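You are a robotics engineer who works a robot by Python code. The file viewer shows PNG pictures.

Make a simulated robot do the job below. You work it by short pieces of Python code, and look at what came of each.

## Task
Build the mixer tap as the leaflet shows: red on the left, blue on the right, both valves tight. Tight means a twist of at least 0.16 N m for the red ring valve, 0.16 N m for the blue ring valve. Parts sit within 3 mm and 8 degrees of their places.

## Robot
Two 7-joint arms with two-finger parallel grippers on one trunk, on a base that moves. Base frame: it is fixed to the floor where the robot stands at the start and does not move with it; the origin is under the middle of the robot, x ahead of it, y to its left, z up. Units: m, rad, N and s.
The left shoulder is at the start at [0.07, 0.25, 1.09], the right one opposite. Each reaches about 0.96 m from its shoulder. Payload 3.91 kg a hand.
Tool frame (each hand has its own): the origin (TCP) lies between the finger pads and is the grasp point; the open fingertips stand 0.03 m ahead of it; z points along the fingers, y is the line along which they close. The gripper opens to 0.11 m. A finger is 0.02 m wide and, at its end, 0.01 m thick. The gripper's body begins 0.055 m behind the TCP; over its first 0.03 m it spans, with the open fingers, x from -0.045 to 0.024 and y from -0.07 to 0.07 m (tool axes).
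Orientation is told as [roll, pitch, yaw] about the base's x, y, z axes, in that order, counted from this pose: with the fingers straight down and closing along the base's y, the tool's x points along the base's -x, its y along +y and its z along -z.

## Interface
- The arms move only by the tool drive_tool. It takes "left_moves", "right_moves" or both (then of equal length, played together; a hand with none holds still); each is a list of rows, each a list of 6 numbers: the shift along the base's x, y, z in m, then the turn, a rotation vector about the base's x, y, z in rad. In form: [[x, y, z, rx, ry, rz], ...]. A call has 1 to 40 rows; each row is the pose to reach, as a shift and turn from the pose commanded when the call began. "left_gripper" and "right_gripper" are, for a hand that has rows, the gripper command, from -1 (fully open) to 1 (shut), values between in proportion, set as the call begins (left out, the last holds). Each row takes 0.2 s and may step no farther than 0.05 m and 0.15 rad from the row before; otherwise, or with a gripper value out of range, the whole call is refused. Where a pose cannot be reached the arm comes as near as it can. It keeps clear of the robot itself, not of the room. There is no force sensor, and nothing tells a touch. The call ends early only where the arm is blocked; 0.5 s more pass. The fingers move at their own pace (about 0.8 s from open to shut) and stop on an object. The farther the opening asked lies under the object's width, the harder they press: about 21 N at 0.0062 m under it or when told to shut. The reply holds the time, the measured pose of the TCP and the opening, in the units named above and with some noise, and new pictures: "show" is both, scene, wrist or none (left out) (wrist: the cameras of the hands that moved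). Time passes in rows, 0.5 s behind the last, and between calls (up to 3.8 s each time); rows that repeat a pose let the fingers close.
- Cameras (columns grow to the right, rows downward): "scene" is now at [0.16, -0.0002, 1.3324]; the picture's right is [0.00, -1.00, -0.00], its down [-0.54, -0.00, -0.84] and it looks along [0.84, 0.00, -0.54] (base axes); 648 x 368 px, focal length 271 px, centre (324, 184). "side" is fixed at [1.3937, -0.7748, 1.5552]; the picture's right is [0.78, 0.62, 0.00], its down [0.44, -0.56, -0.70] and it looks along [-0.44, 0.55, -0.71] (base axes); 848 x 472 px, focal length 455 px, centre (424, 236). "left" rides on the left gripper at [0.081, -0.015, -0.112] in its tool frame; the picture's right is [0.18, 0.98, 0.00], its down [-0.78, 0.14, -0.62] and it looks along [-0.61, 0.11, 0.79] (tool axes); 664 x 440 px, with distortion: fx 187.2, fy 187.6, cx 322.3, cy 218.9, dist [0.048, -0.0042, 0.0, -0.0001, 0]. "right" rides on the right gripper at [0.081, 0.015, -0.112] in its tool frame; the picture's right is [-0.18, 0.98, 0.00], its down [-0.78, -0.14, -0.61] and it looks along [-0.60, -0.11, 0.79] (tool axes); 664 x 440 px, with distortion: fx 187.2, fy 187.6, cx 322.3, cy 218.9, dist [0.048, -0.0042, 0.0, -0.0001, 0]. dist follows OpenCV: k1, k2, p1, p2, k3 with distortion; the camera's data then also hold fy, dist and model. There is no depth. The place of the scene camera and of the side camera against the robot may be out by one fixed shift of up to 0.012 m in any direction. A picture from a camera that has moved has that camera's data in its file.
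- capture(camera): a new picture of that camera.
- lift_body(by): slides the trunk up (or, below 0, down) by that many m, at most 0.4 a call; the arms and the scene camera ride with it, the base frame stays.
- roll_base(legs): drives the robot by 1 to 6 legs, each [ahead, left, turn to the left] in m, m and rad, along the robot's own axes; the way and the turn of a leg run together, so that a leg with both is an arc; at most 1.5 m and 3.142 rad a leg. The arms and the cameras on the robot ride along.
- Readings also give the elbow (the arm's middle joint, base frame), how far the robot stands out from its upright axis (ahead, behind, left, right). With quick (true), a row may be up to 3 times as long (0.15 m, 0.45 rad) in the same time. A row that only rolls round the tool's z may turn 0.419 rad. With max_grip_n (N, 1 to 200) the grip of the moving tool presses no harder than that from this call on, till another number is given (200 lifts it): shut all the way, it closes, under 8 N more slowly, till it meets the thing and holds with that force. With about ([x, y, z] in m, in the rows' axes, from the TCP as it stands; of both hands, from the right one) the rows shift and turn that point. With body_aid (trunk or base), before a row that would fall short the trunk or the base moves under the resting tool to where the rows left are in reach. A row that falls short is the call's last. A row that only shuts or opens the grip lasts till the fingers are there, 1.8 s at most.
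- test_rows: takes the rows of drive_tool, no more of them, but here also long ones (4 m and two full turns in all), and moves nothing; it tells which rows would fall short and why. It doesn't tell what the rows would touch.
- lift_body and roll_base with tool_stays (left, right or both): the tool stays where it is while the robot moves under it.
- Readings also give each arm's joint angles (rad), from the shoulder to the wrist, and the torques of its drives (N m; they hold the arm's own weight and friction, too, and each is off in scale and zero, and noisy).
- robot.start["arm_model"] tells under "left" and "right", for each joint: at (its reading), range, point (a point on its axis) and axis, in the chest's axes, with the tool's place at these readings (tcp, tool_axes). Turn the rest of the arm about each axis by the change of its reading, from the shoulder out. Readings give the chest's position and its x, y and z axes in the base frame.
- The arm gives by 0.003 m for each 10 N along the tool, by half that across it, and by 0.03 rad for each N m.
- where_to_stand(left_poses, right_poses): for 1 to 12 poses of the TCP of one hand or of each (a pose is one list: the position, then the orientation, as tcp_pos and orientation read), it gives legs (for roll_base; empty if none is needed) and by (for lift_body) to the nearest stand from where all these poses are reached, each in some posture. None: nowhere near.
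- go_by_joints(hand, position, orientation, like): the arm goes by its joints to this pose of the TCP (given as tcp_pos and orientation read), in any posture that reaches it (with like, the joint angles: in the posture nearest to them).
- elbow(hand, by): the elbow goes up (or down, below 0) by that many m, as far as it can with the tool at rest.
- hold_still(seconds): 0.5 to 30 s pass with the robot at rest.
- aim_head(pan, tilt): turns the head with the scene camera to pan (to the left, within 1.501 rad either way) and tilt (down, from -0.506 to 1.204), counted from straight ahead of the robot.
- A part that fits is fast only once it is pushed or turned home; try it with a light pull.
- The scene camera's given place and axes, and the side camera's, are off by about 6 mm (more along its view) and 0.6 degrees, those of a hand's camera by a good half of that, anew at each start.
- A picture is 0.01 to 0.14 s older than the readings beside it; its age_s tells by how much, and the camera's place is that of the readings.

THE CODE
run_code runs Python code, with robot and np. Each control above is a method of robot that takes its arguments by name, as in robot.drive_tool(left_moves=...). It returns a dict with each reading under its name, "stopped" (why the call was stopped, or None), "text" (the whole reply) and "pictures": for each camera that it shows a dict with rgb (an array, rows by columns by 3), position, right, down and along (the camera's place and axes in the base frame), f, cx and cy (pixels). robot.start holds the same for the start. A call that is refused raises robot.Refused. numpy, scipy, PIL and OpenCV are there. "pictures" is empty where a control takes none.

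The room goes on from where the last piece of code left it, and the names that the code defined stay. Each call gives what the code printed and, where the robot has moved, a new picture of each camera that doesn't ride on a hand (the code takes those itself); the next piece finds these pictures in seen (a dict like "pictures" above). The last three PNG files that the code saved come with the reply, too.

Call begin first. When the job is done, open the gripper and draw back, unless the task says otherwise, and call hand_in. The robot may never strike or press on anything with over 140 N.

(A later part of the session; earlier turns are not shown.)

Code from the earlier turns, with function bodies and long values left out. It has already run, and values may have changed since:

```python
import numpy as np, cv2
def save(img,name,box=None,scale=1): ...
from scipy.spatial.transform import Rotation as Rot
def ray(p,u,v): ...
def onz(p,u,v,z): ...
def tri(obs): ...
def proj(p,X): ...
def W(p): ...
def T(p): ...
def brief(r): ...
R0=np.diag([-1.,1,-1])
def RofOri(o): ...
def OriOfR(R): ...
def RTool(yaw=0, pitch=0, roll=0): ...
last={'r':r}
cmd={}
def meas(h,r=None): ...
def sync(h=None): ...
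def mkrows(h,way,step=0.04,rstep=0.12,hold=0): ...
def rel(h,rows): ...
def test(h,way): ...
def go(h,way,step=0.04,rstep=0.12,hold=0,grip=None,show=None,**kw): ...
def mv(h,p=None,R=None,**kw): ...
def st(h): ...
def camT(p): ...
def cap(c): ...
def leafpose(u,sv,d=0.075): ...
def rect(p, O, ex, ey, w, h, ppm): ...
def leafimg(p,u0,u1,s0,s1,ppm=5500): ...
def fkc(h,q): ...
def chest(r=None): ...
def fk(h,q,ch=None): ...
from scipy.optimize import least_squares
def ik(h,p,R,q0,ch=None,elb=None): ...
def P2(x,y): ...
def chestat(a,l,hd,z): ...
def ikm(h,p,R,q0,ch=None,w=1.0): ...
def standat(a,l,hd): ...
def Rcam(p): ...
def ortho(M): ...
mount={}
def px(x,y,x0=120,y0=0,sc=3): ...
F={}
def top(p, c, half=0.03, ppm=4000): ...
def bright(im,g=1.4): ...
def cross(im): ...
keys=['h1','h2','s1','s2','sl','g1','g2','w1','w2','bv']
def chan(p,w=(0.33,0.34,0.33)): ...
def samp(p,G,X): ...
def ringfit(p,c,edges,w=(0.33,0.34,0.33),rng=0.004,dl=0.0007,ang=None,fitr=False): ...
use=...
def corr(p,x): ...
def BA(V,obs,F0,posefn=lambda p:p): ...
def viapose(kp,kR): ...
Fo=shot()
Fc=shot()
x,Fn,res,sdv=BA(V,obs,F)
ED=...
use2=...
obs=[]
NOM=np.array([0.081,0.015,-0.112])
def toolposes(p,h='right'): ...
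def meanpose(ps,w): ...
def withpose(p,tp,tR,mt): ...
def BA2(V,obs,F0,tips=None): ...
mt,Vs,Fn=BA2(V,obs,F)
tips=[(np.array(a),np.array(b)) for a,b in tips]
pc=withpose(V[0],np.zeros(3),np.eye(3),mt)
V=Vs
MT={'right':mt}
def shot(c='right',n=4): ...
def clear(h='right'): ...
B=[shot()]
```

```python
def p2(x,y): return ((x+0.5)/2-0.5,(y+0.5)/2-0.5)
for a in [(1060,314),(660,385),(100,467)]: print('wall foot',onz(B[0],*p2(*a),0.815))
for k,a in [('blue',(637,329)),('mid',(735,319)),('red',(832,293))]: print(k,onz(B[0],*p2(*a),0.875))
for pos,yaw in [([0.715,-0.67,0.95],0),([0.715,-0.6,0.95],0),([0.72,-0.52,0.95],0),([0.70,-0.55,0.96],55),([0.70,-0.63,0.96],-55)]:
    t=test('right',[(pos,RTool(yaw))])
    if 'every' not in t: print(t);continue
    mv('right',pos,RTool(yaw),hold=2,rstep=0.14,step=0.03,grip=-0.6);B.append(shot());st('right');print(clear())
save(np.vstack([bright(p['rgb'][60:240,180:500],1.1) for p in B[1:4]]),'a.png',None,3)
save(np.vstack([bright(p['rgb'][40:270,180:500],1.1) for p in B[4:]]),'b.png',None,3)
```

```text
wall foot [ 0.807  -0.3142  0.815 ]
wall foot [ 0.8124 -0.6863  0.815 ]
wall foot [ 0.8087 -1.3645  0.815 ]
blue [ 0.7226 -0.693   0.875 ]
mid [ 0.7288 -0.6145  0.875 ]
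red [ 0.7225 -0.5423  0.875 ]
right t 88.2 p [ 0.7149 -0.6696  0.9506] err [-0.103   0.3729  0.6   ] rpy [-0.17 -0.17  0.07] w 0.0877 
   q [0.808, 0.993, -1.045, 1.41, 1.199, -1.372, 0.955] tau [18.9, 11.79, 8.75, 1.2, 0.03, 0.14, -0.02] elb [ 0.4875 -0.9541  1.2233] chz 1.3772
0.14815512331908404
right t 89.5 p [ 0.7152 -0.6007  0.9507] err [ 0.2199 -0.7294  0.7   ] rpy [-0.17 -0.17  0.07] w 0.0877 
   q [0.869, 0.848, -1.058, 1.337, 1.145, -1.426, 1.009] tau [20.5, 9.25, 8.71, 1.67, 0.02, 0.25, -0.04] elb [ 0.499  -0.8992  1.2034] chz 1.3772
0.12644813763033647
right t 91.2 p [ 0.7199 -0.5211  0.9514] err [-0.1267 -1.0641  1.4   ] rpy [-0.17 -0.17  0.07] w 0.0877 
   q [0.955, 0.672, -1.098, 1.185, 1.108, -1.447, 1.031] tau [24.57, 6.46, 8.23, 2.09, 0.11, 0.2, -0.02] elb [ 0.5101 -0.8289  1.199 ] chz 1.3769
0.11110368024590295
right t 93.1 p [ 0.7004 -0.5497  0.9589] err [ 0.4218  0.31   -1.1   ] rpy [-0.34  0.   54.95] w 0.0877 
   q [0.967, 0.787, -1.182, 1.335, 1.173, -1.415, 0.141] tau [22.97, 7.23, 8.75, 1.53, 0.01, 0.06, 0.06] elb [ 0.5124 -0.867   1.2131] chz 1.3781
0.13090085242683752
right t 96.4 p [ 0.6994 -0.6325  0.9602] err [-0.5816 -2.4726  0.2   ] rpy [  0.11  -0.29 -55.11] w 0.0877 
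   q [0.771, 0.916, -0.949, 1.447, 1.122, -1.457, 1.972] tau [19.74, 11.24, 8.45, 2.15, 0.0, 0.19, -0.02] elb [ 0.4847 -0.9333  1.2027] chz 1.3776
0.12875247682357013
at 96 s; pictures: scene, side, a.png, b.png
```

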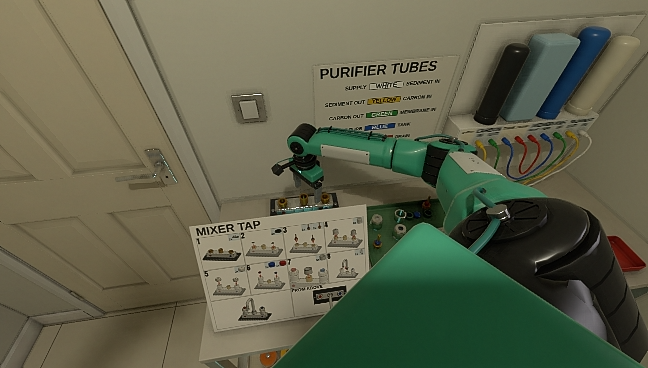

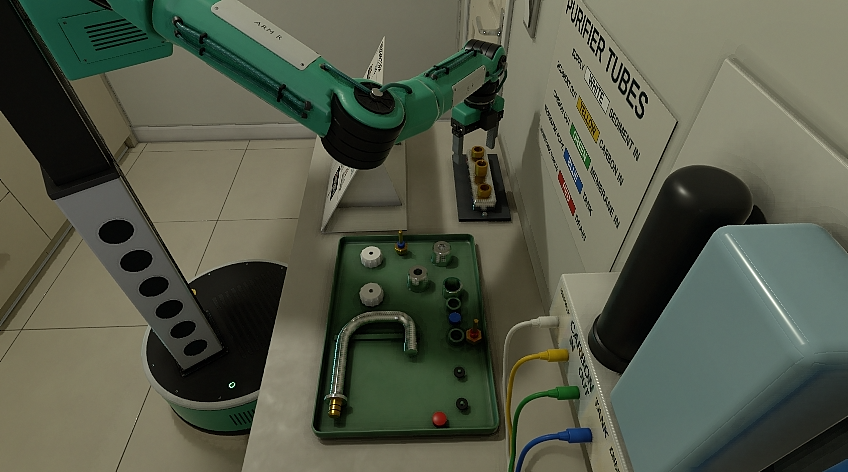

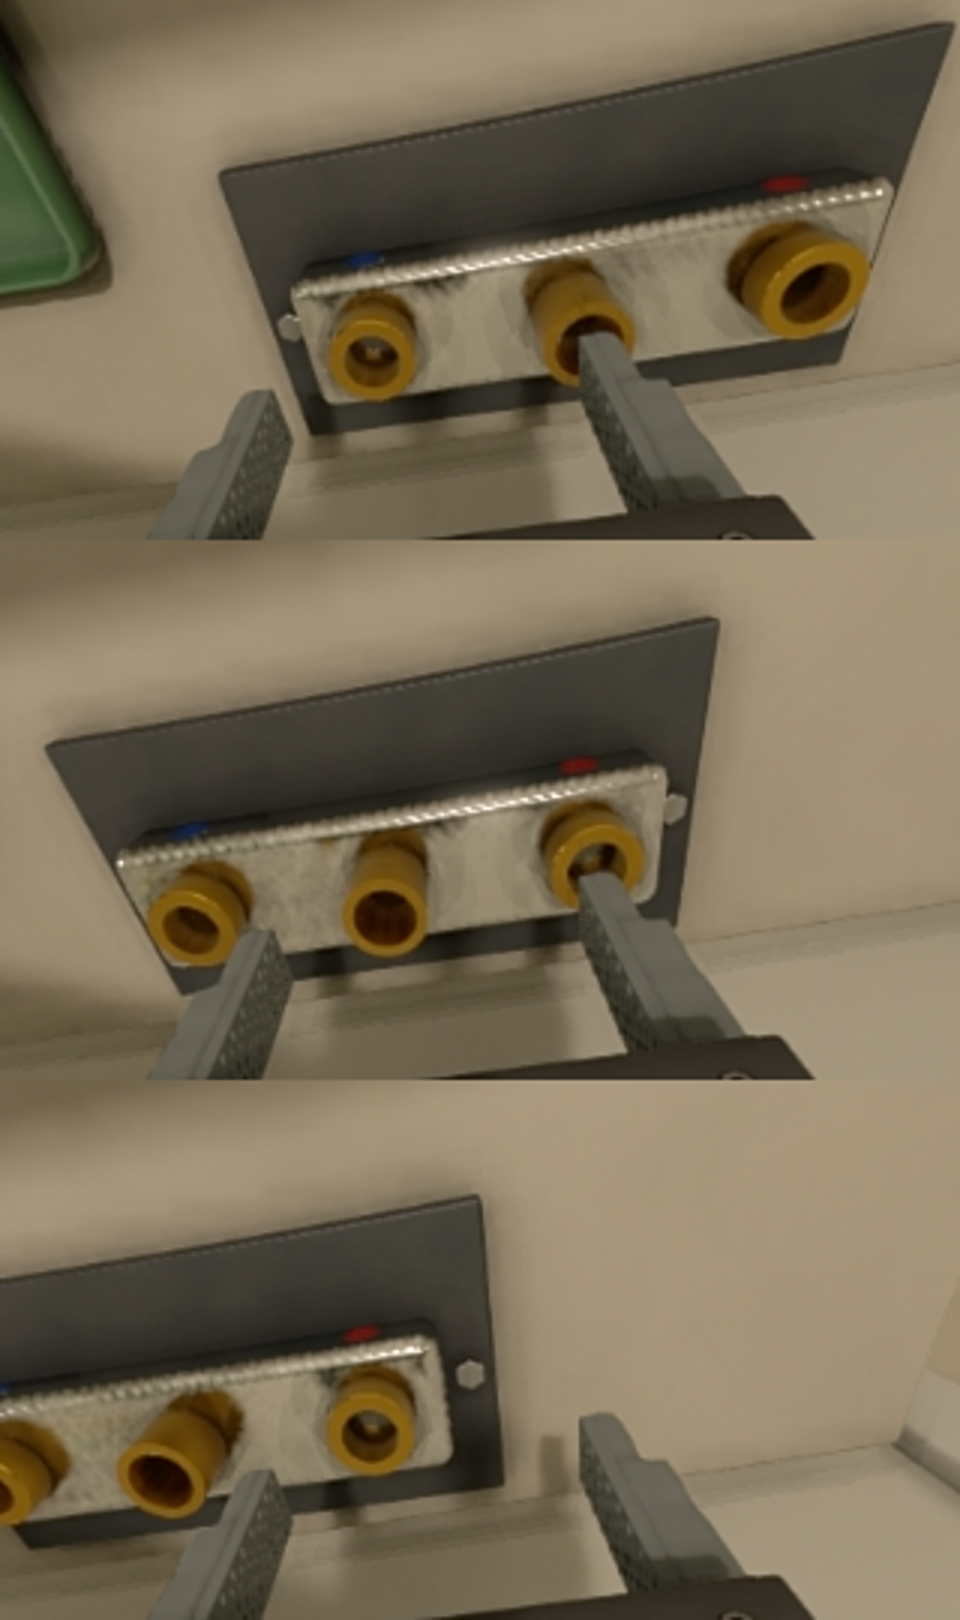

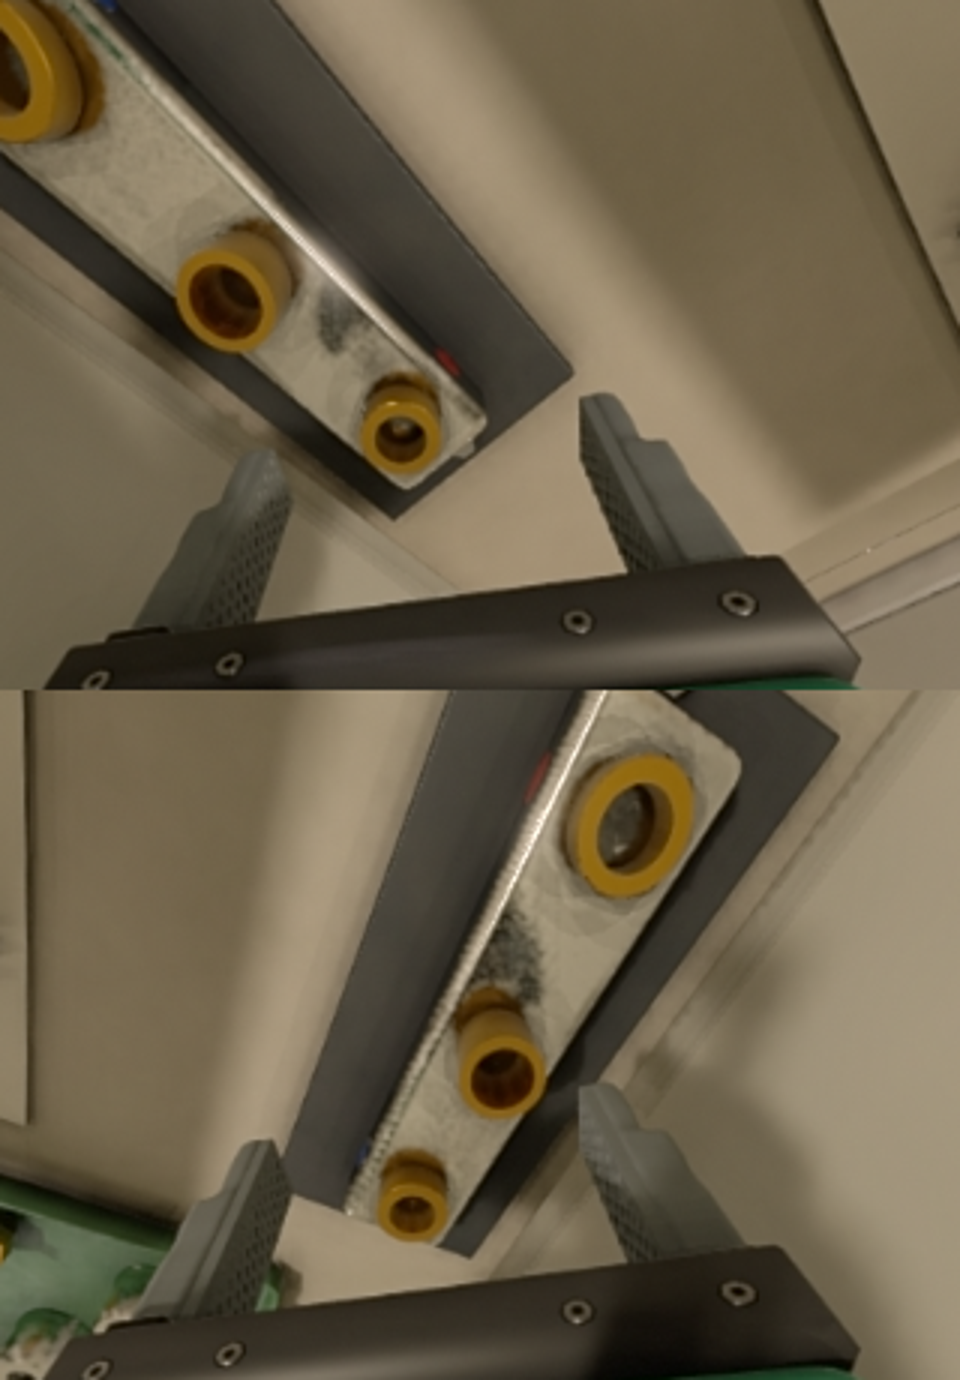

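```python
def mvfit(views,c,edges,it=3,verbose=True,**kw):
    c=np.array(c,float)
    for k in range(it):
        ob=[];rs=[]
        for p in views:
            cc,scv,rr=ringfit(p,c,edges,rng=0.0028 if k==0 else 0.0014,fitr=(k==it-1),**kw);ob.append((p,*proj(p,cc)));rs.append(rr)
        c,e=tri(ob)
    if verbose: print(c,'res',np.round(np.array(e)*1000,2),'r',np.median(rs,0)*1000)
    return c
def q3(x,y,y0): return px(x,y,180,y0,3)
S={}
S['b'],e=tri([(B[1],*q3(372,360,60)),(B[2],*q3(191,923-540,60)),(B[5],*q3(412,1210-690,40))]);print(S['b'],e)
S['m'],e=tri([(B[2],*q3(385,917-540,60)),(B[3],*q3(163,1476-1080,60)),(B[4],*q3(226,300,40)),(B[5],*q3(502,1076-690,40))]);print(S['m'],e)
S['r'],e=tri([(B[1],*q3(812,290,60)),(B[3],*q3(372,1434-1080,60)),(B[4],*q3(401,438,40)),(B[5],*q3(633,826-690,40))]);print(S['r'],e)
wr=(1,0,0)
S['b']=mvfit([B[i] for i in(0,1,2,5)],S['b'],[(0.009,1)],w=wr)
S['m']=mvfit([B[i] for i in(0,2,3,4,5)],S['m'],[(0.0095,1)],w=wr)
S['r']=mvfit([B[i] for i in(0,1,3,4,5)],S['r'],[(0.009,1)],w=wr)
def circ(im,ppm,rs,col=(255,0,255),c=None):
    im=np.ascontiguousarray(im);h,w=im.shape[:2]
    for r_ in rs:
        for t in np.linspace(0,2*np.pi,24,endpoint=False): cv2.circle(im,(int(round(w/2+r_*ppm*np.cos(t))),int(round(h/2+r_*ppm*np.sin(t)))),1,col,-1)
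    return im
save(np.vstack([np.hstack([circ(cross(bright(top(p,S[k],0.02,6000),1.2)),6000,[0.009,0.0145]) for p in B]) for k in 'rmb']),'a.png')
print(S['r']-S['m'],S['m']-S['b'],np.degrees(np.arctan2(*(S['r']-S['b'])[:2])))
for nm,a,b in [('plate FR',(B[1],*q3(220,173,60)),(B[5],*q3(284,1190-690,40))),('plate FL',(B[1],*q3(953,25,60)),(B[4],*q3(573,373,40))),('plate BL',(B[5],*q3(838,739-690,40)),(B[4],*q3(394,520,40))),('body BL',(B[5],*q3(738,772-690,40)),(B[4],*q3(405,487,40)))]: print(nm,tri([a,b]))
```

```text
[ 0.7208 -0.6915  0.8795] [0.0010622455387013024, 0.0011779253636535994, 0.0003082155234528953]
[ 0.7228 -0.6172  0.8909] [0.0008801029451425466, 0.0004554848329653376, 0.0005543287565812807, 0.00039746883830926694]
[ 0.7238 -0.5417  0.8799] [9.527297516678165e-05, 0.0005570974718828942, 0.0003886521524688168, 0.0004818209639144809]
[ 0.7215 -0.6921  0.8816] res [0.7  0.7  0.17 0.17] r [9.9978]
[ 0.7227 -0.6171  0.8937] res [0.3  0.38 0.36 0.59 0.12] r [10.8758]
[ 0.7238 -0.5424  0.8826] res [0.2  0.37 0.31 0.49 0.22] r [9.9256]
[ 0.0011  0.0747 -0.0112] [0.0012 0.0749 0.0121] 0.8755940599851406
plate FR (array([ 0.6646, -0.7391,  0.8317]), [0.0029655851711147215, 0.0029655851711147345])
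plate FL (array([ 0.6658, -0.4946,  0.8357]), [0.0005433070760689511, 0.0005433070760690411])
plate BL (array([ 0.7829, -0.4948,  0.8328]), [0.0002851698601917708, 0.0002851698601919785])
body BL (array([ 0.7479, -0.5182,  0.8632]), [0.0003717543049990757, 0.00037175430499910867])
at 96 s; pictures: a.png
```

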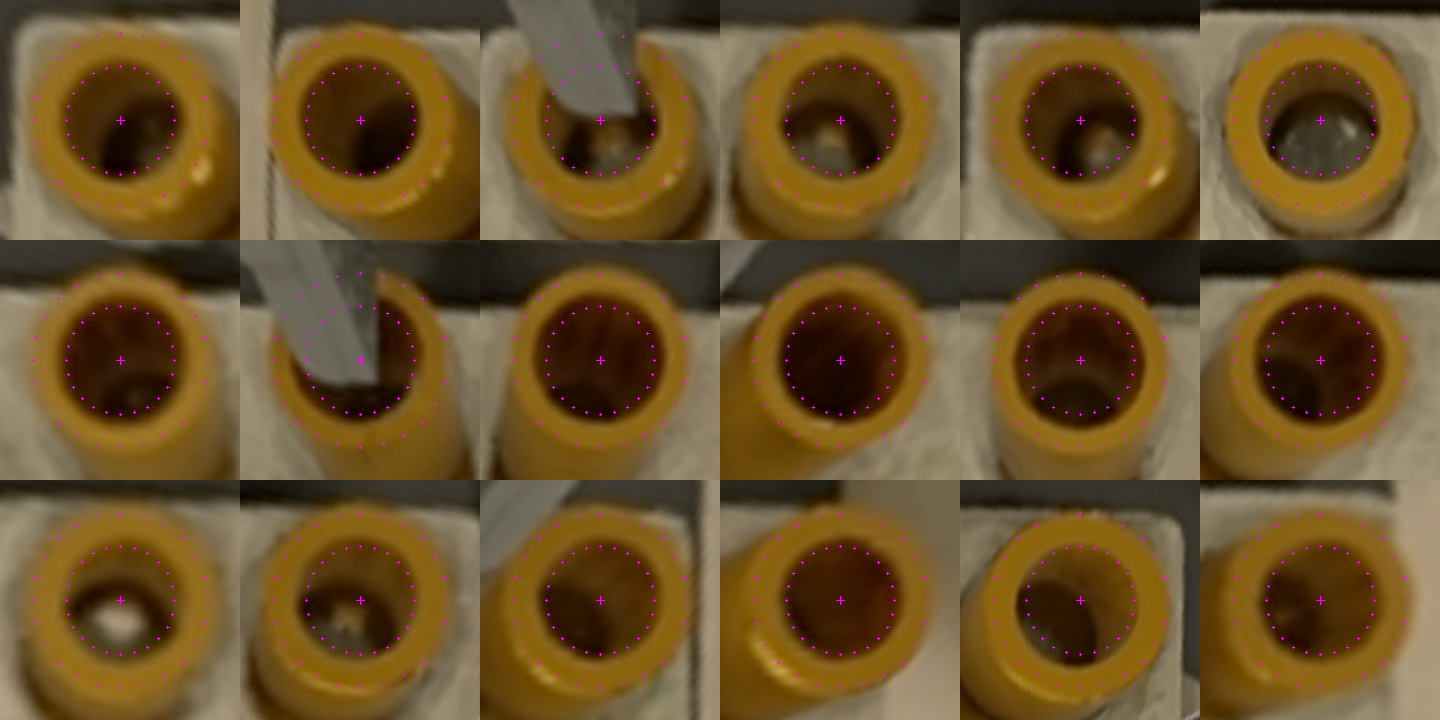

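```python
HOME=np.array([0.62,-0.92,1.02])
go('right',[([0.69,-0.70,1.02],RTool(0)),(HOME,None),([0.59,-1.12,1.0],None)],grip=-1)
print(test('right',[([0.59,-1.12,0.99],RTool(0,-55)),([0.59,-1.12,0.925],None),([0.59,-1.12,0.99],None),([0.57,-0.92,0.99],None),([0.57,-0.92,0.95],None)]))
go('right',[([0.59,-1.12,0.99],RTool(0,-55)),([0.59,-1.12,0.925],None)],hold=2);st('right')
LV=[shot(n=8)]
save(bright(LV[0]['rgb'][60:230,180:500],1.4),'a.png',None,5)
```

```text
every row is in reach
right t 105.1 p [ 0.59   -1.1199  0.9262] err [0.0359 0.0749 1.2   ] rpy [ -0.34 -55.06   0.29] w 0.1098 
   q [2.047, 2.372, -2.534, 1.656, -0.024, -0.169, 1.241] tau [-8.49, -9.23, 8.34, 1.57, -0.02, 0.49, 0.07] elb [ 0.1228 -1.1595  1.2344] chz 1.3766
at 105 s; pictures: scene, side, a.png
```

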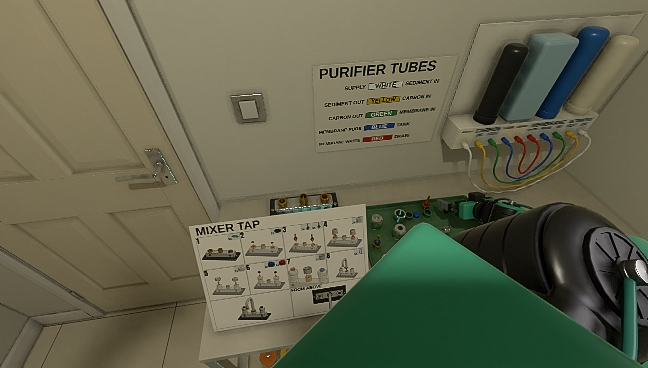

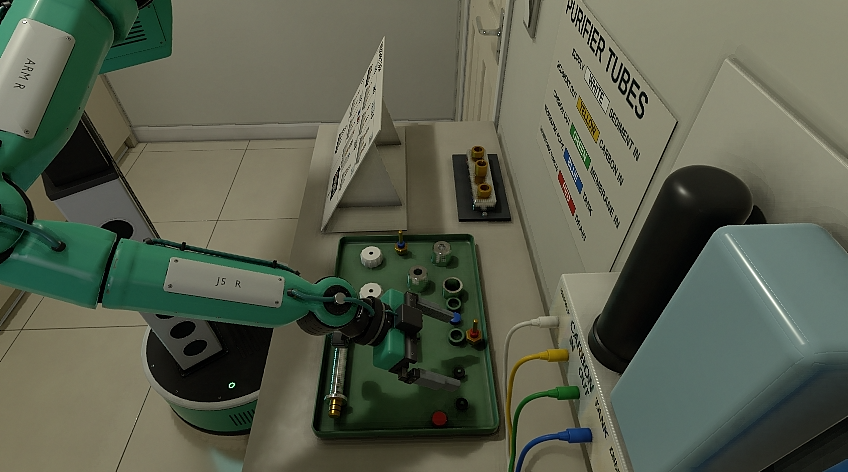

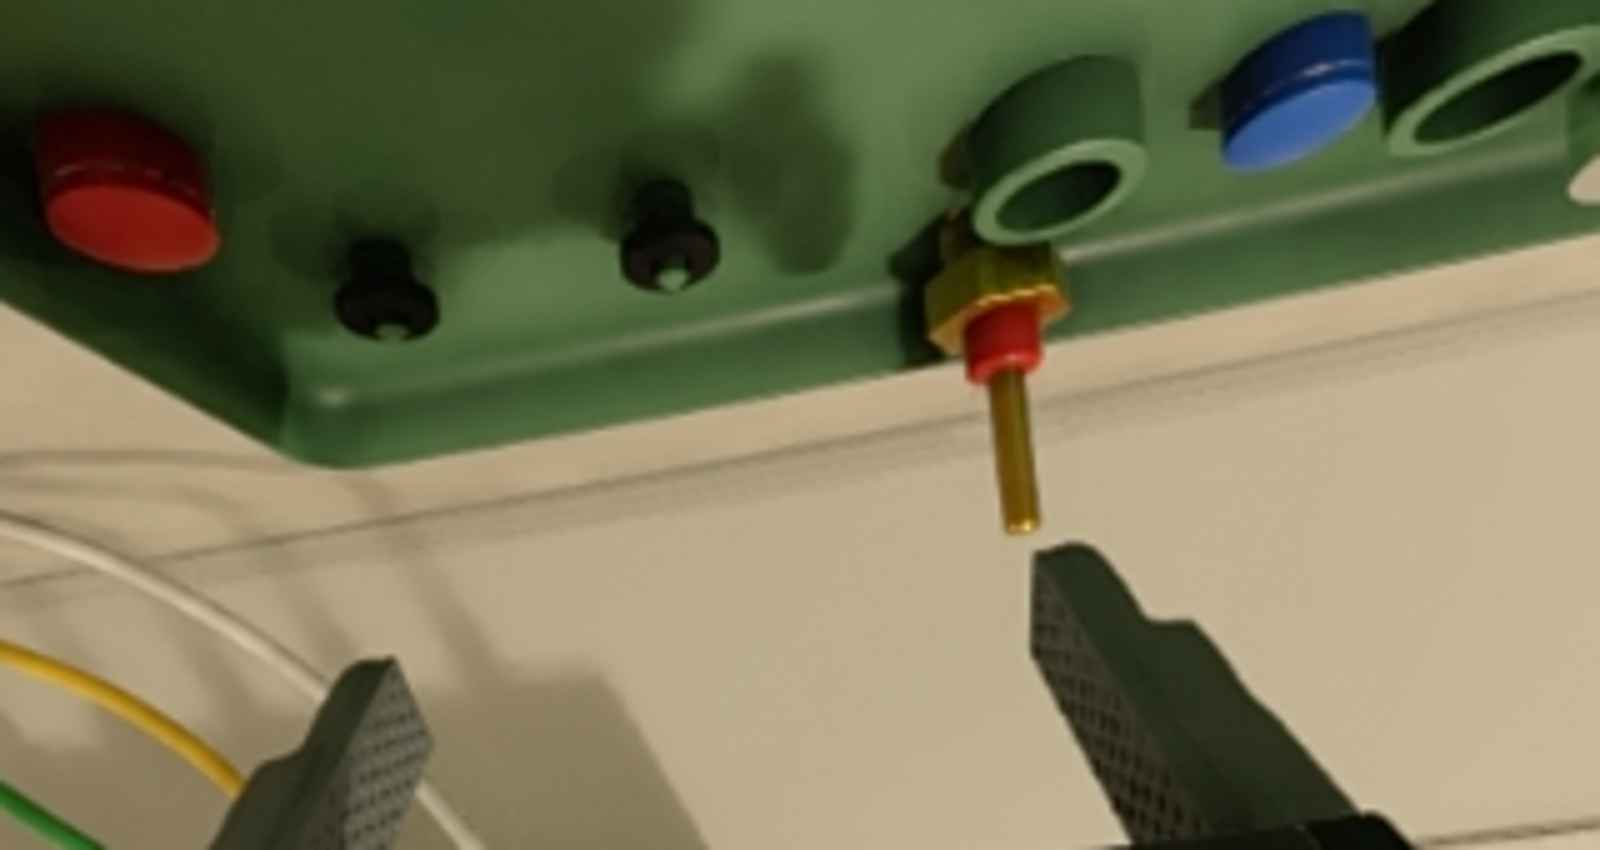

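```python
def sideimg(p,c,z0,z1,half=0.025,ppm=9000,g=1.5,grid=True):
    d=np.array(c,float)-p['position'];d[2]=0;d/=np.linalg.norm(d);ex=np.array([d[1],-d[0],0])
    im=np.ascontiguousarray(bright(rect(p,np.array([c[0],c[1],z1])-ex*half,ex,[0,0,-1],2*half,z1-z0,ppm),g))
    if grid:
        for z in np.arange(np.ceil(z0*200)/200,z1,0.005):
            y=int((z1-z)*ppm);cv2.line(im,(0,y),(14,y),(255,255,0),1);cv2.line(im,(im.shape[1]//2-3,y),(im.shape[1]//2+3,y),(255,0,255),1)
            if round(z*1000)%10==0:cv2.putText(im,'%.0f'%(z*1000),(16,y+4),0,0.45,(255,255,0),1)
        for x in np.arange(-np.floor(half*200)/200,half+1e-9,0.005):
            X=int((half+x)*ppm);cv2.line(im,(X,0),(X,14 if abs(x)>1e-6 else 30),(255,255,0),1)
    return im
def q5(x,y): return px(x,y,180,60,5)
L=LV[0]
F['w1p'],e=tri([(L,*q5(673,280)),(V[9],*px(622,541))]);print(F['w1p'],e)
F['w2p'],e=tri([(L,*q5(391,334)),(V[9],*px(500,560))]);print(F['w2p'],e)
F['rc'],e=tri([(L,*q5(132,228)),(V[9],*px(417,483)),(V[1],*px(194,593))]);print(F['rc'],e)
F['bc'],e=tri([(L,*q5(1300,128)),(V[9],*px(889,496)),(V[1],*px(580,604))]);print(F['bc'],e)
F['rv'],e=tri([(L,*q5(1022,527)),(V[9],*px(808,648))]);print(F['rv'],e)
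F['bv'],e=tri([(V[1],*px(1100,321)),(V[7],*px(175,510))]);print(F['bv'],e)
save(np.hstack([sideimg(L,F[k],0.81,0.9,0.02) for k in['w1p','w2p','rc','rv']]),'a.png')
save(np.vstack([np.hstack([circ(cross(bright(top(V[i],F[k]-[0,0,dz],0.02,6000),1.6)),6000,[rr]) for i in (4,8,9,12,15)]) for k,dz,rr in[('w1p',0.003,0.008),('w2p',0.003,0.008),('rc',0,0.012),('bc',0,0.012)]]),'b.png')
```

```text
[ 0.6268 -1.1184  0.8387] [0.00010110484717782723, 0.0001011048471776973]
[ 0.6264 -1.1728  0.8386] [0.0006063373035347232, 0.0006063373035343886]
[ 0.5895 -1.1962  0.8338] [0.0007244674352345059, 0.0001567962370300289, 0.000842420777039454]
[ 0.6289 -1.008   0.8349] [0.0006184336696283706, 0.00024008893659951096, 0.0005593506986589955]
[ 0.6582 -1.0535  0.8882] [0.00038653786414542346, 0.0003865378641453844]
[ 0.5295 -0.8329  0.8884] [0.00011064718671921031, 0.00011064718671895987]
at 105 s; pictures: a.png, b.png
```

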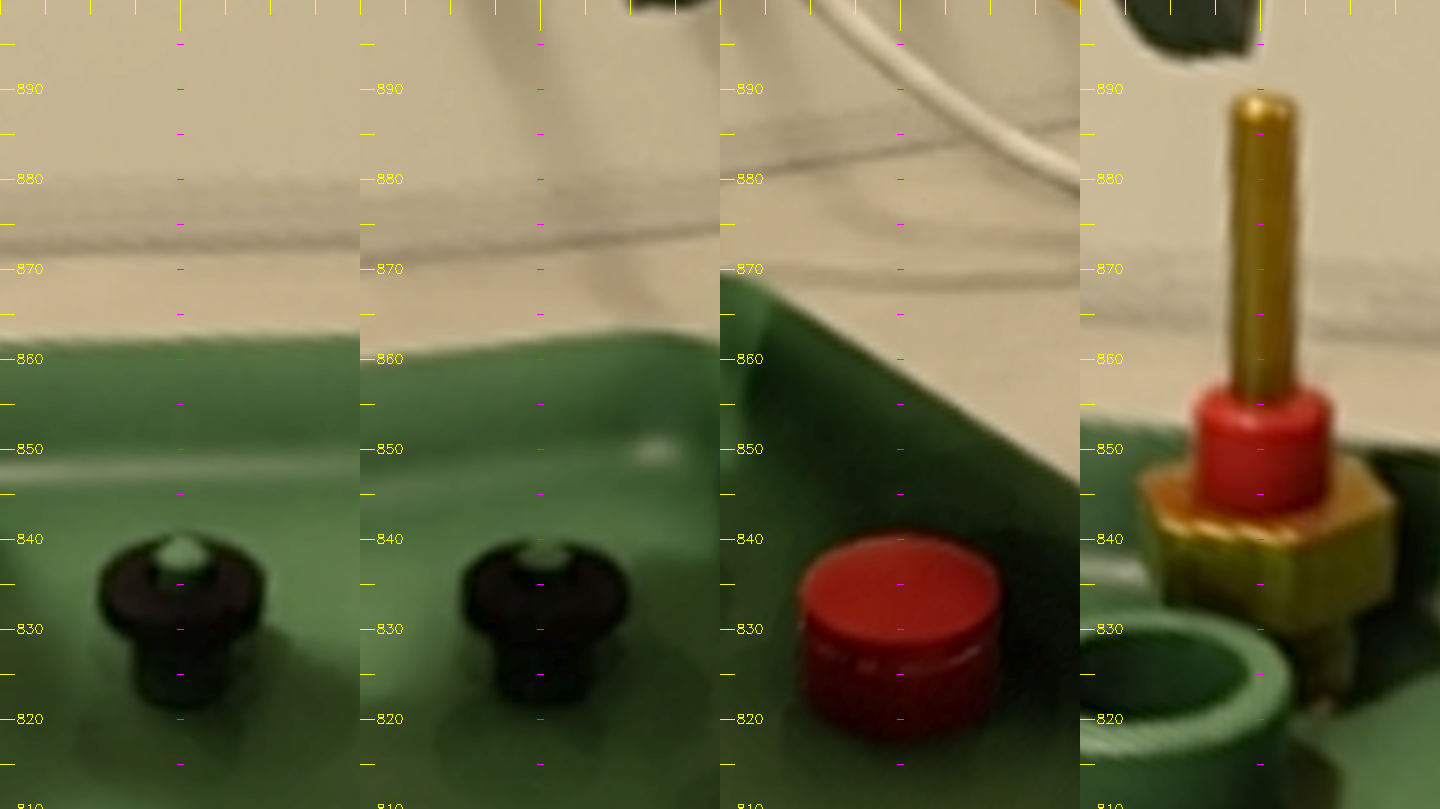

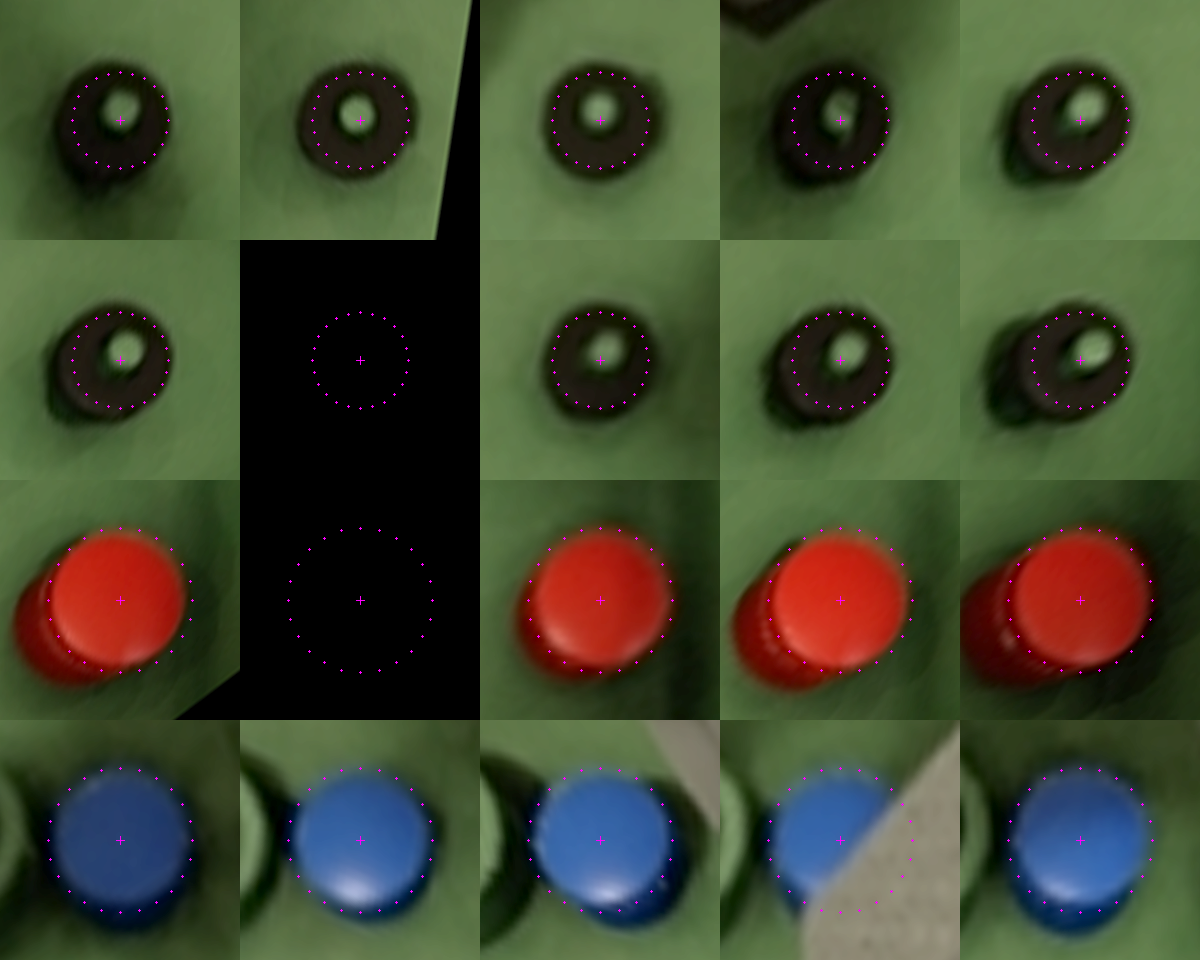

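```python
go('right',[([0.59,-1.12,0.99],None),([0.56,-0.92,0.99],None),([0.55,-0.92,0.94],None)],hold=2);st('right')
LV.append(shot(n=8));L=LV[1]
save(bright(L['rgb'][0:230,140:560],1.3),'a.png',None,3.5)
save(np.hstack([sideimg(L,F[k],0.81,0.9,0.027,7000,1.3) for k in['s1','s2','sl','bv']]),'b.png')
```

```text
right t 108.5 p [ 0.55   -0.9206  0.9407] err [ 0.0177 -0.5713  0.7   ] rpy [ -0.34 -55.06   0.29] w 0.1098 
   q [1.37, 1.602, -2.58, 2.075, -0.525, -1.086, 2.438] tau [3.03, 4.41, 3.94, 1.35, -0.33, -0.41, -0.02] elb [ 0.38   -1.119   1.3624] chz 1.3798
at 108 s; pictures: scene, side, a.png, b.png
```

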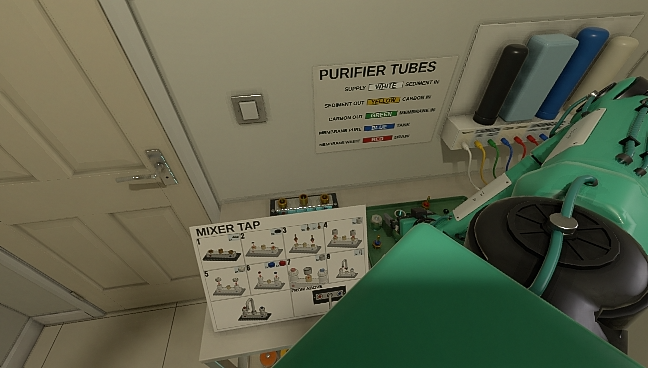

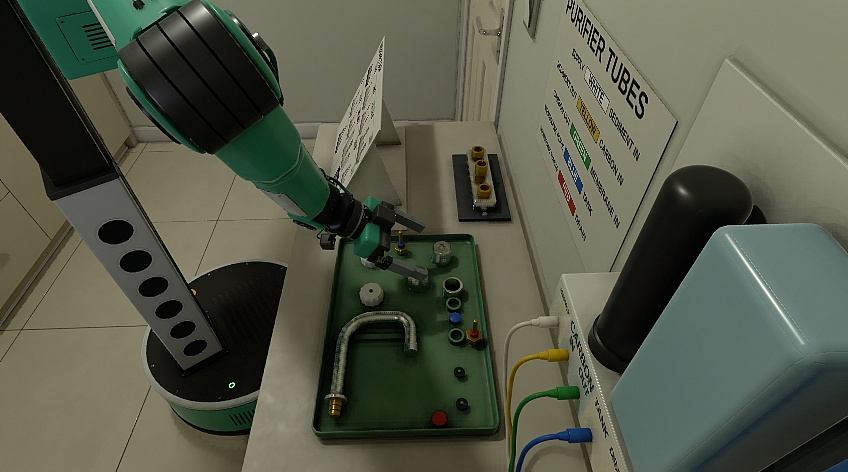

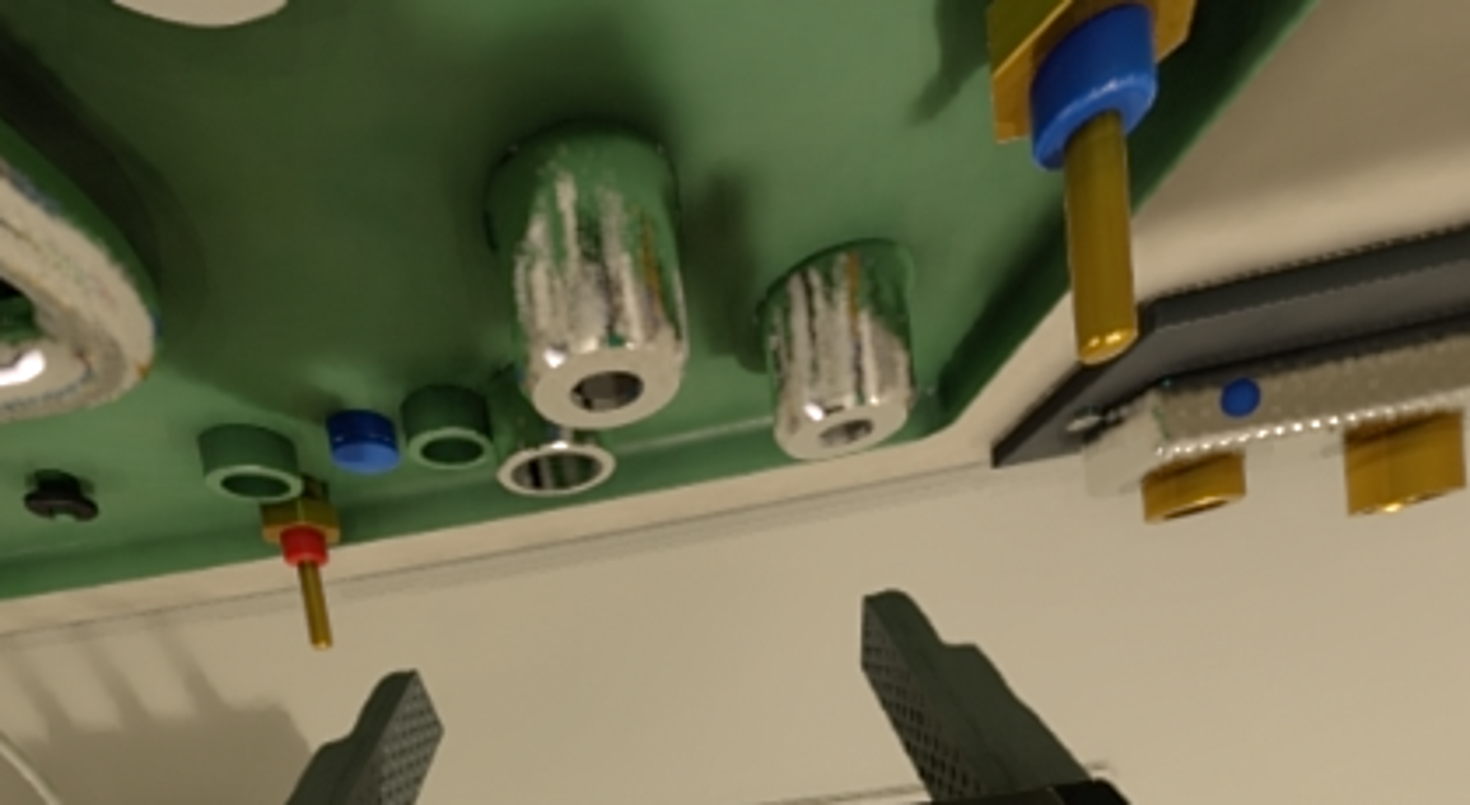

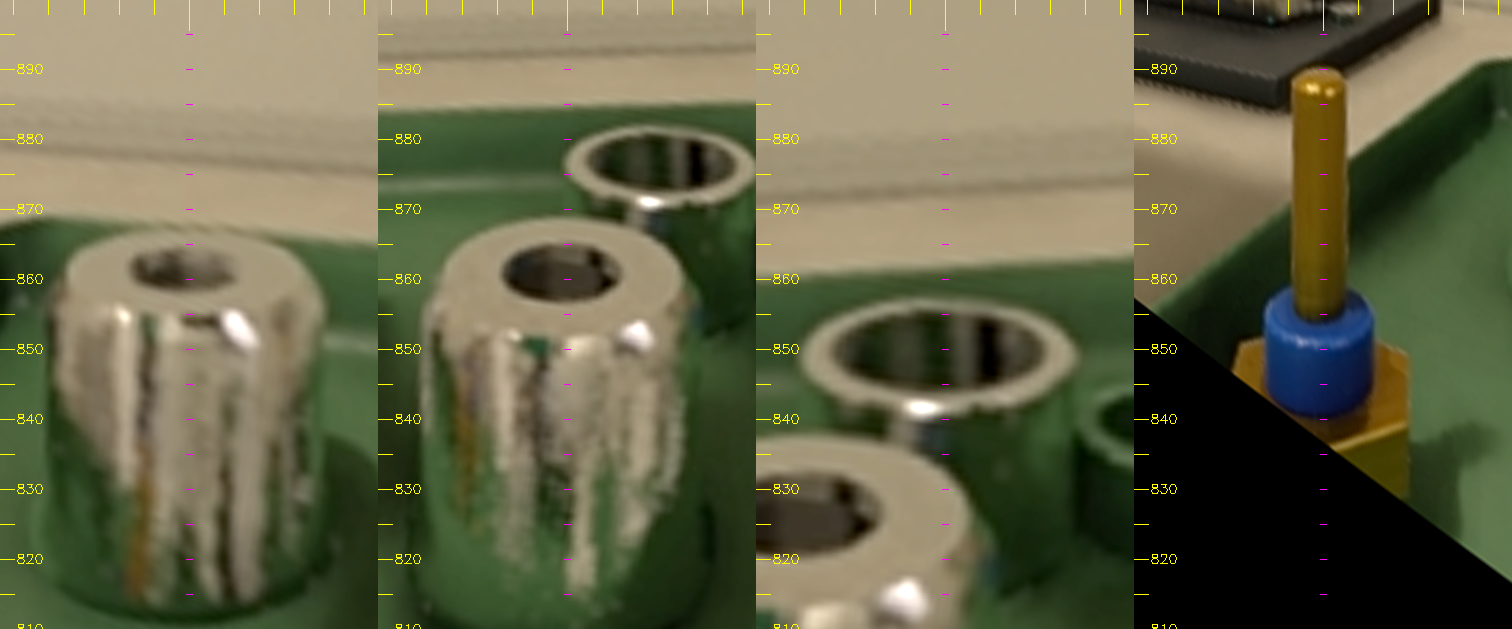

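```python
go('right',[([0.55,-0.92,1.01],None),([0.58,-0.94,1.01],RTool(0))],hold=1);st('right')
def gcmd(w): return float(np.clip(1-2*w/0.11,-1,1))
def offs(p,c):
    # target relative to measured tool, in table axes (mm)
    return (np.asarray(c)-p['P'])*1000
w1=np.array([0.6268,-1.1184,0.8355])
go('right',[([w1[0],w1[1],0.96],None),([w1[0],w1[1],0.885],None)],grip=gcmd(0.036),hold=2);st('right')
p=shot(n=6)
c,scv,rr=ringfit(p,w1-[0,0,0.001],[(0.0092,1)],w=(0,1,0),rng=0.002,fitr=True);print(c,rr,offs(p,c))
def near(p,c,name='a.png',half=0.03,rs=(),g=1.4):
    a=circ(cross(bright(top(p,c,half,int(300/half)),g)),int(300/half),rs)
    b=cv2.resize(bright(p['rgb'][130:250,260:390],g),(650,600),interpolation=cv2.INTER_CUBIC)
    im=np.hstack([a[:600],b]) if a.shape[0]>=600 else np.hstack([cv2.resize(a,(600,600)),b])
    if name: save(im,name)
    return im
_=near(p,w1,rs=[0.0092])
```

```text
right t 111.5 p [ 0.5802 -0.9404  1.0101] err [ 0.1628 -0.3997  0.1   ] rpy [ 0.11 -0.17  0.12] w 0.1098 
   q [0.958, 1.756, -1.574, 1.895, 1.468, -0.955, 0.773] tau [4.35, 13.81, 7.97, -0.94, -0.03, 0.09, 0.06] elb [ 0.3462 -1.1375  1.416 ] chz 1.3851
right t 113.8 p [ 0.6257 -1.12    0.8842] err [-1.0788 -1.6247 -0.8   ] rpy [-0.4   0.11  0.24] w 0.0362 
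   q [0.806, 1.567, -1.815, 1.236, 2.039, -0.642, 0.037] tau [4.78, 18.98, 4.83, -4.68, 0.03, 0.07, -0.01] elb [ 0.3962 -1.1074  1.366 ] chz 1.385
[ 0.6274 -1.1178  0.8345] [np.float64(0.010225353217707043)] [  0.8698   1.7902 -49.7727]
at 114 s; pictures: scene, side, a.png
```

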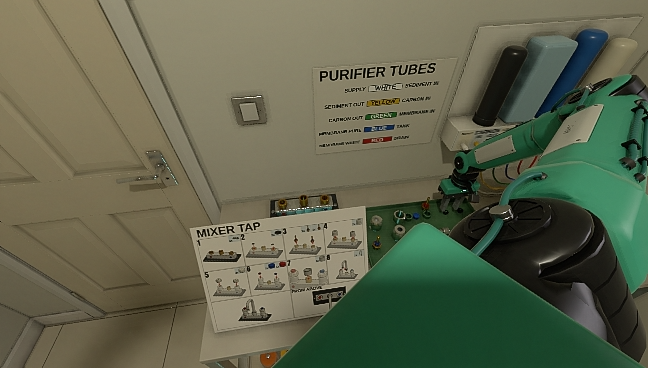

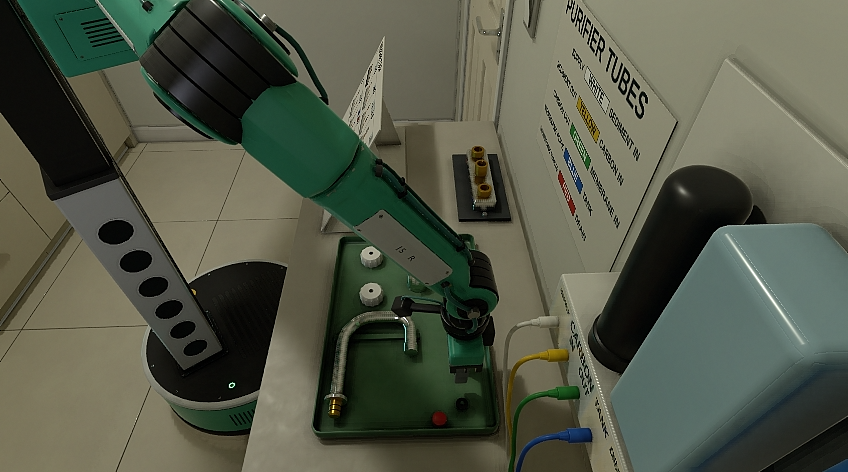

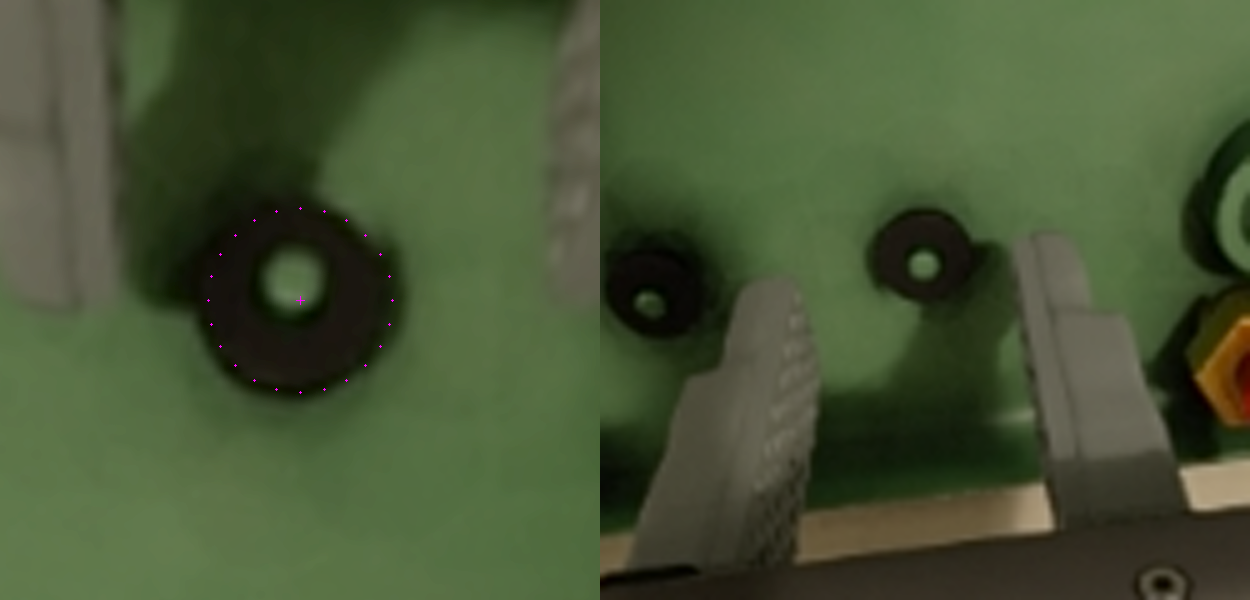

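```python
def pose(h='right'):
    p=shot(h,1);return p['P'],p['R']
def settle(target,R=None,h='right',tol=0.0005,n=3,gain=0.8,**kw):
    # drive so that the fused measured pose meets target
    target=np.asarray(target,float)
    for i in range(n):
        ps=cap(h);ps['tp'],ps['tR']=meas(h);ps['cp'],ps['cR']=cmd[h]
        P,_=meanpose(toolposes(ps,h),[0.8,1,0]);e=target-P
        if np.abs(e).max()<tol:break
        mv(h,cmd[h][0]+gain*e,R,hold=1,**kw)
    return e*1000
w1=np.array([0.6270,-1.1182,0.8355])
mv('right',[w1[0]+0.0003,w1[1]+0.0008,0.870],hold=2,step=0.008,grip=gcmd(0.03));st('right')
p=shot(n=4);print(offs(p,w1))
mv('right',[w1[0]+0.0003,w1[1]+0.0008,0.8635],hold=2,step=0.004);st('right')
p=shot(n=6);print(offs(p,w1),toolposes(p['raw'])[0][0])
_=near(p,w1,rs=[0.0092])
```

```text
right t 114.7 p [ 0.6258 -1.119   0.8684] err [-1.4505 -1.5506 -1.6   ] rpy [-0.4   0.23  0.24] w 0.0304 
   q [0.785, 1.532, -1.824, 1.204, 2.072, -0.621, 0.016] tau [4.98, 20.21, 4.59, -4.22, -0.02, 0.12, 0.06] elb [ 0.3992 -1.103   1.3548] chz 1.3851
[  0.2609   0.2115 -33.2228]
right t 115.6 p [ 0.6269 -1.1182  0.8622] err [-0.443 -0.833 -1.3  ] rpy [-0.4   0.23  0.18] w 0.0304 
   q [0.777, 1.518, -1.826, 1.189, 2.089, -0.614, 0.005] tau [5.42, 20.39, 4.28, -4.25, -0.04, 0.16, 0.05] elb [ 0.4045 -1.1054  1.3504] chz 1.3851
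[ -0.4937   0.2949 -27.0434] [ 0.6286 -1.12    0.8621]
at 116 s; pictures: scene, side, a.png
```

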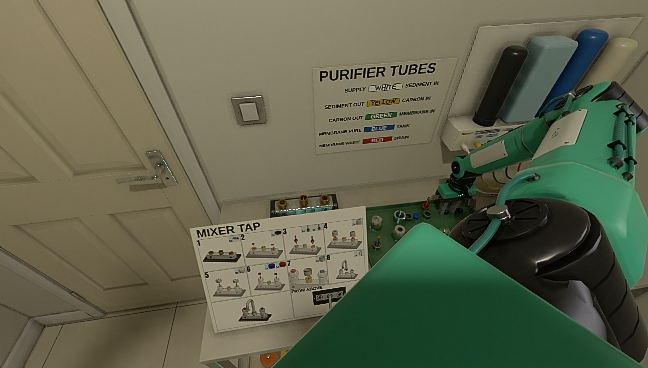

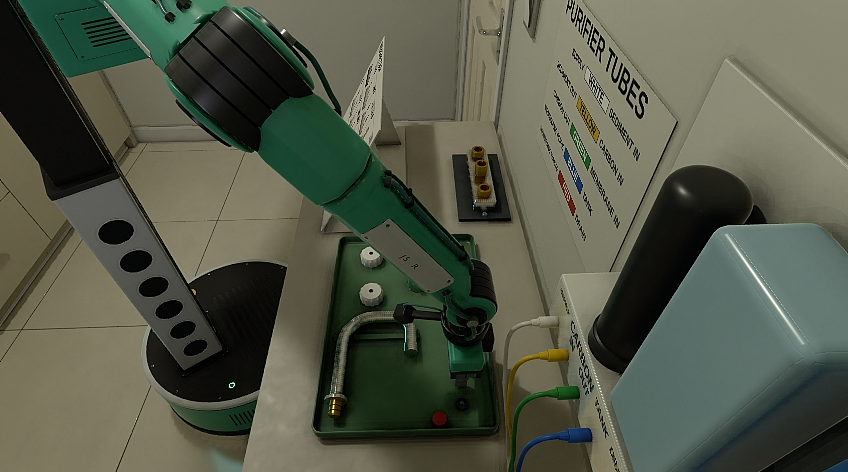

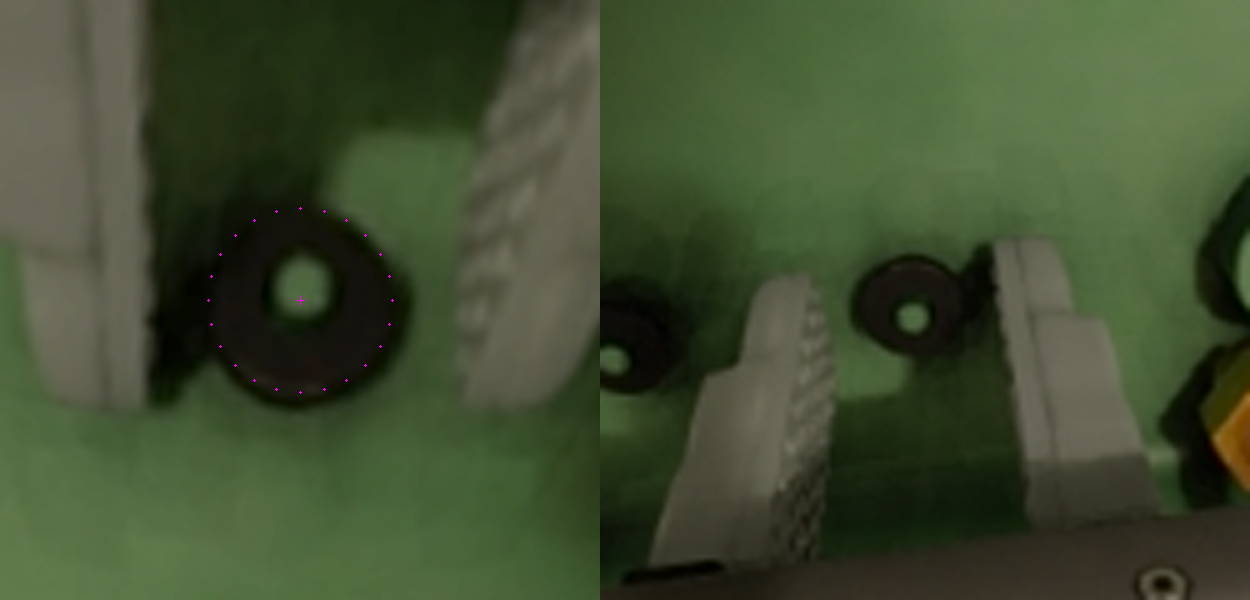

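```python
mv('right',cmd['right'][0]+[0,0,0.0006],hold=1);print(pose()[0])
mv('right',grip=1,hold=7,max_grip_n=10);st('right')
pg=shot(n=4);print(pg['P'])
mv('right',cmd['right'][0]+[0,0,0.012],step=0.003,hold=0)
mv('right',cmd['right'][0]+[0,0,0.04],step=0.02,hold=1);st('right')
p=shot(n=6)
def toolcam(p):
    # camera expressed in a frame at the TCP with table-like axes for an upright tool (x ahead, y left, z up)
    return withpose(p,np.zeros(3),R0,MT['right'])
save(np.vstack([near(toolcam(pg),[0,0,-0.0275],None,rs=[0.0092]),near(toolcam(p),[0,0,-0.0275],None,rs=[0.0092])]),'a.png')
```

```text
[ 0.6276 -1.1185  0.8628]
right t 118.5 p [ 0.627  -1.1179  0.8626] err [-0.2593 -0.4639 -1.5   ] rpy [0.06 0.11 0.01] w 0.0186 
   q [0.773, 1.52, -1.824, 1.187, 2.101, -0.613, -0.002] tau [4.74, 20.2, 4.33, -4.46, 0.02, 0.14, 0.02] elb [ 0.4045 -1.1054  1.3504] chz 1.3851
[ 0.6274 -1.1178  0.8631]
right t 120.9 p [ 0.6274 -1.1173  0.9159] err [ 0.0543  0.0573 -0.2   ] rpy [0.11 0.11 0.01] w 0.0186 
   q [0.819, 1.634, -1.754, 1.304, 1.976, -0.7, 0.08] tau [3.2, 19.71, 5.42, -3.81, -0.01, 0.21, 0.05] elb [ 0.3813 -1.1181  1.3873] chz 1.3851
at 121 s; pictures: scene, side, a.png
```

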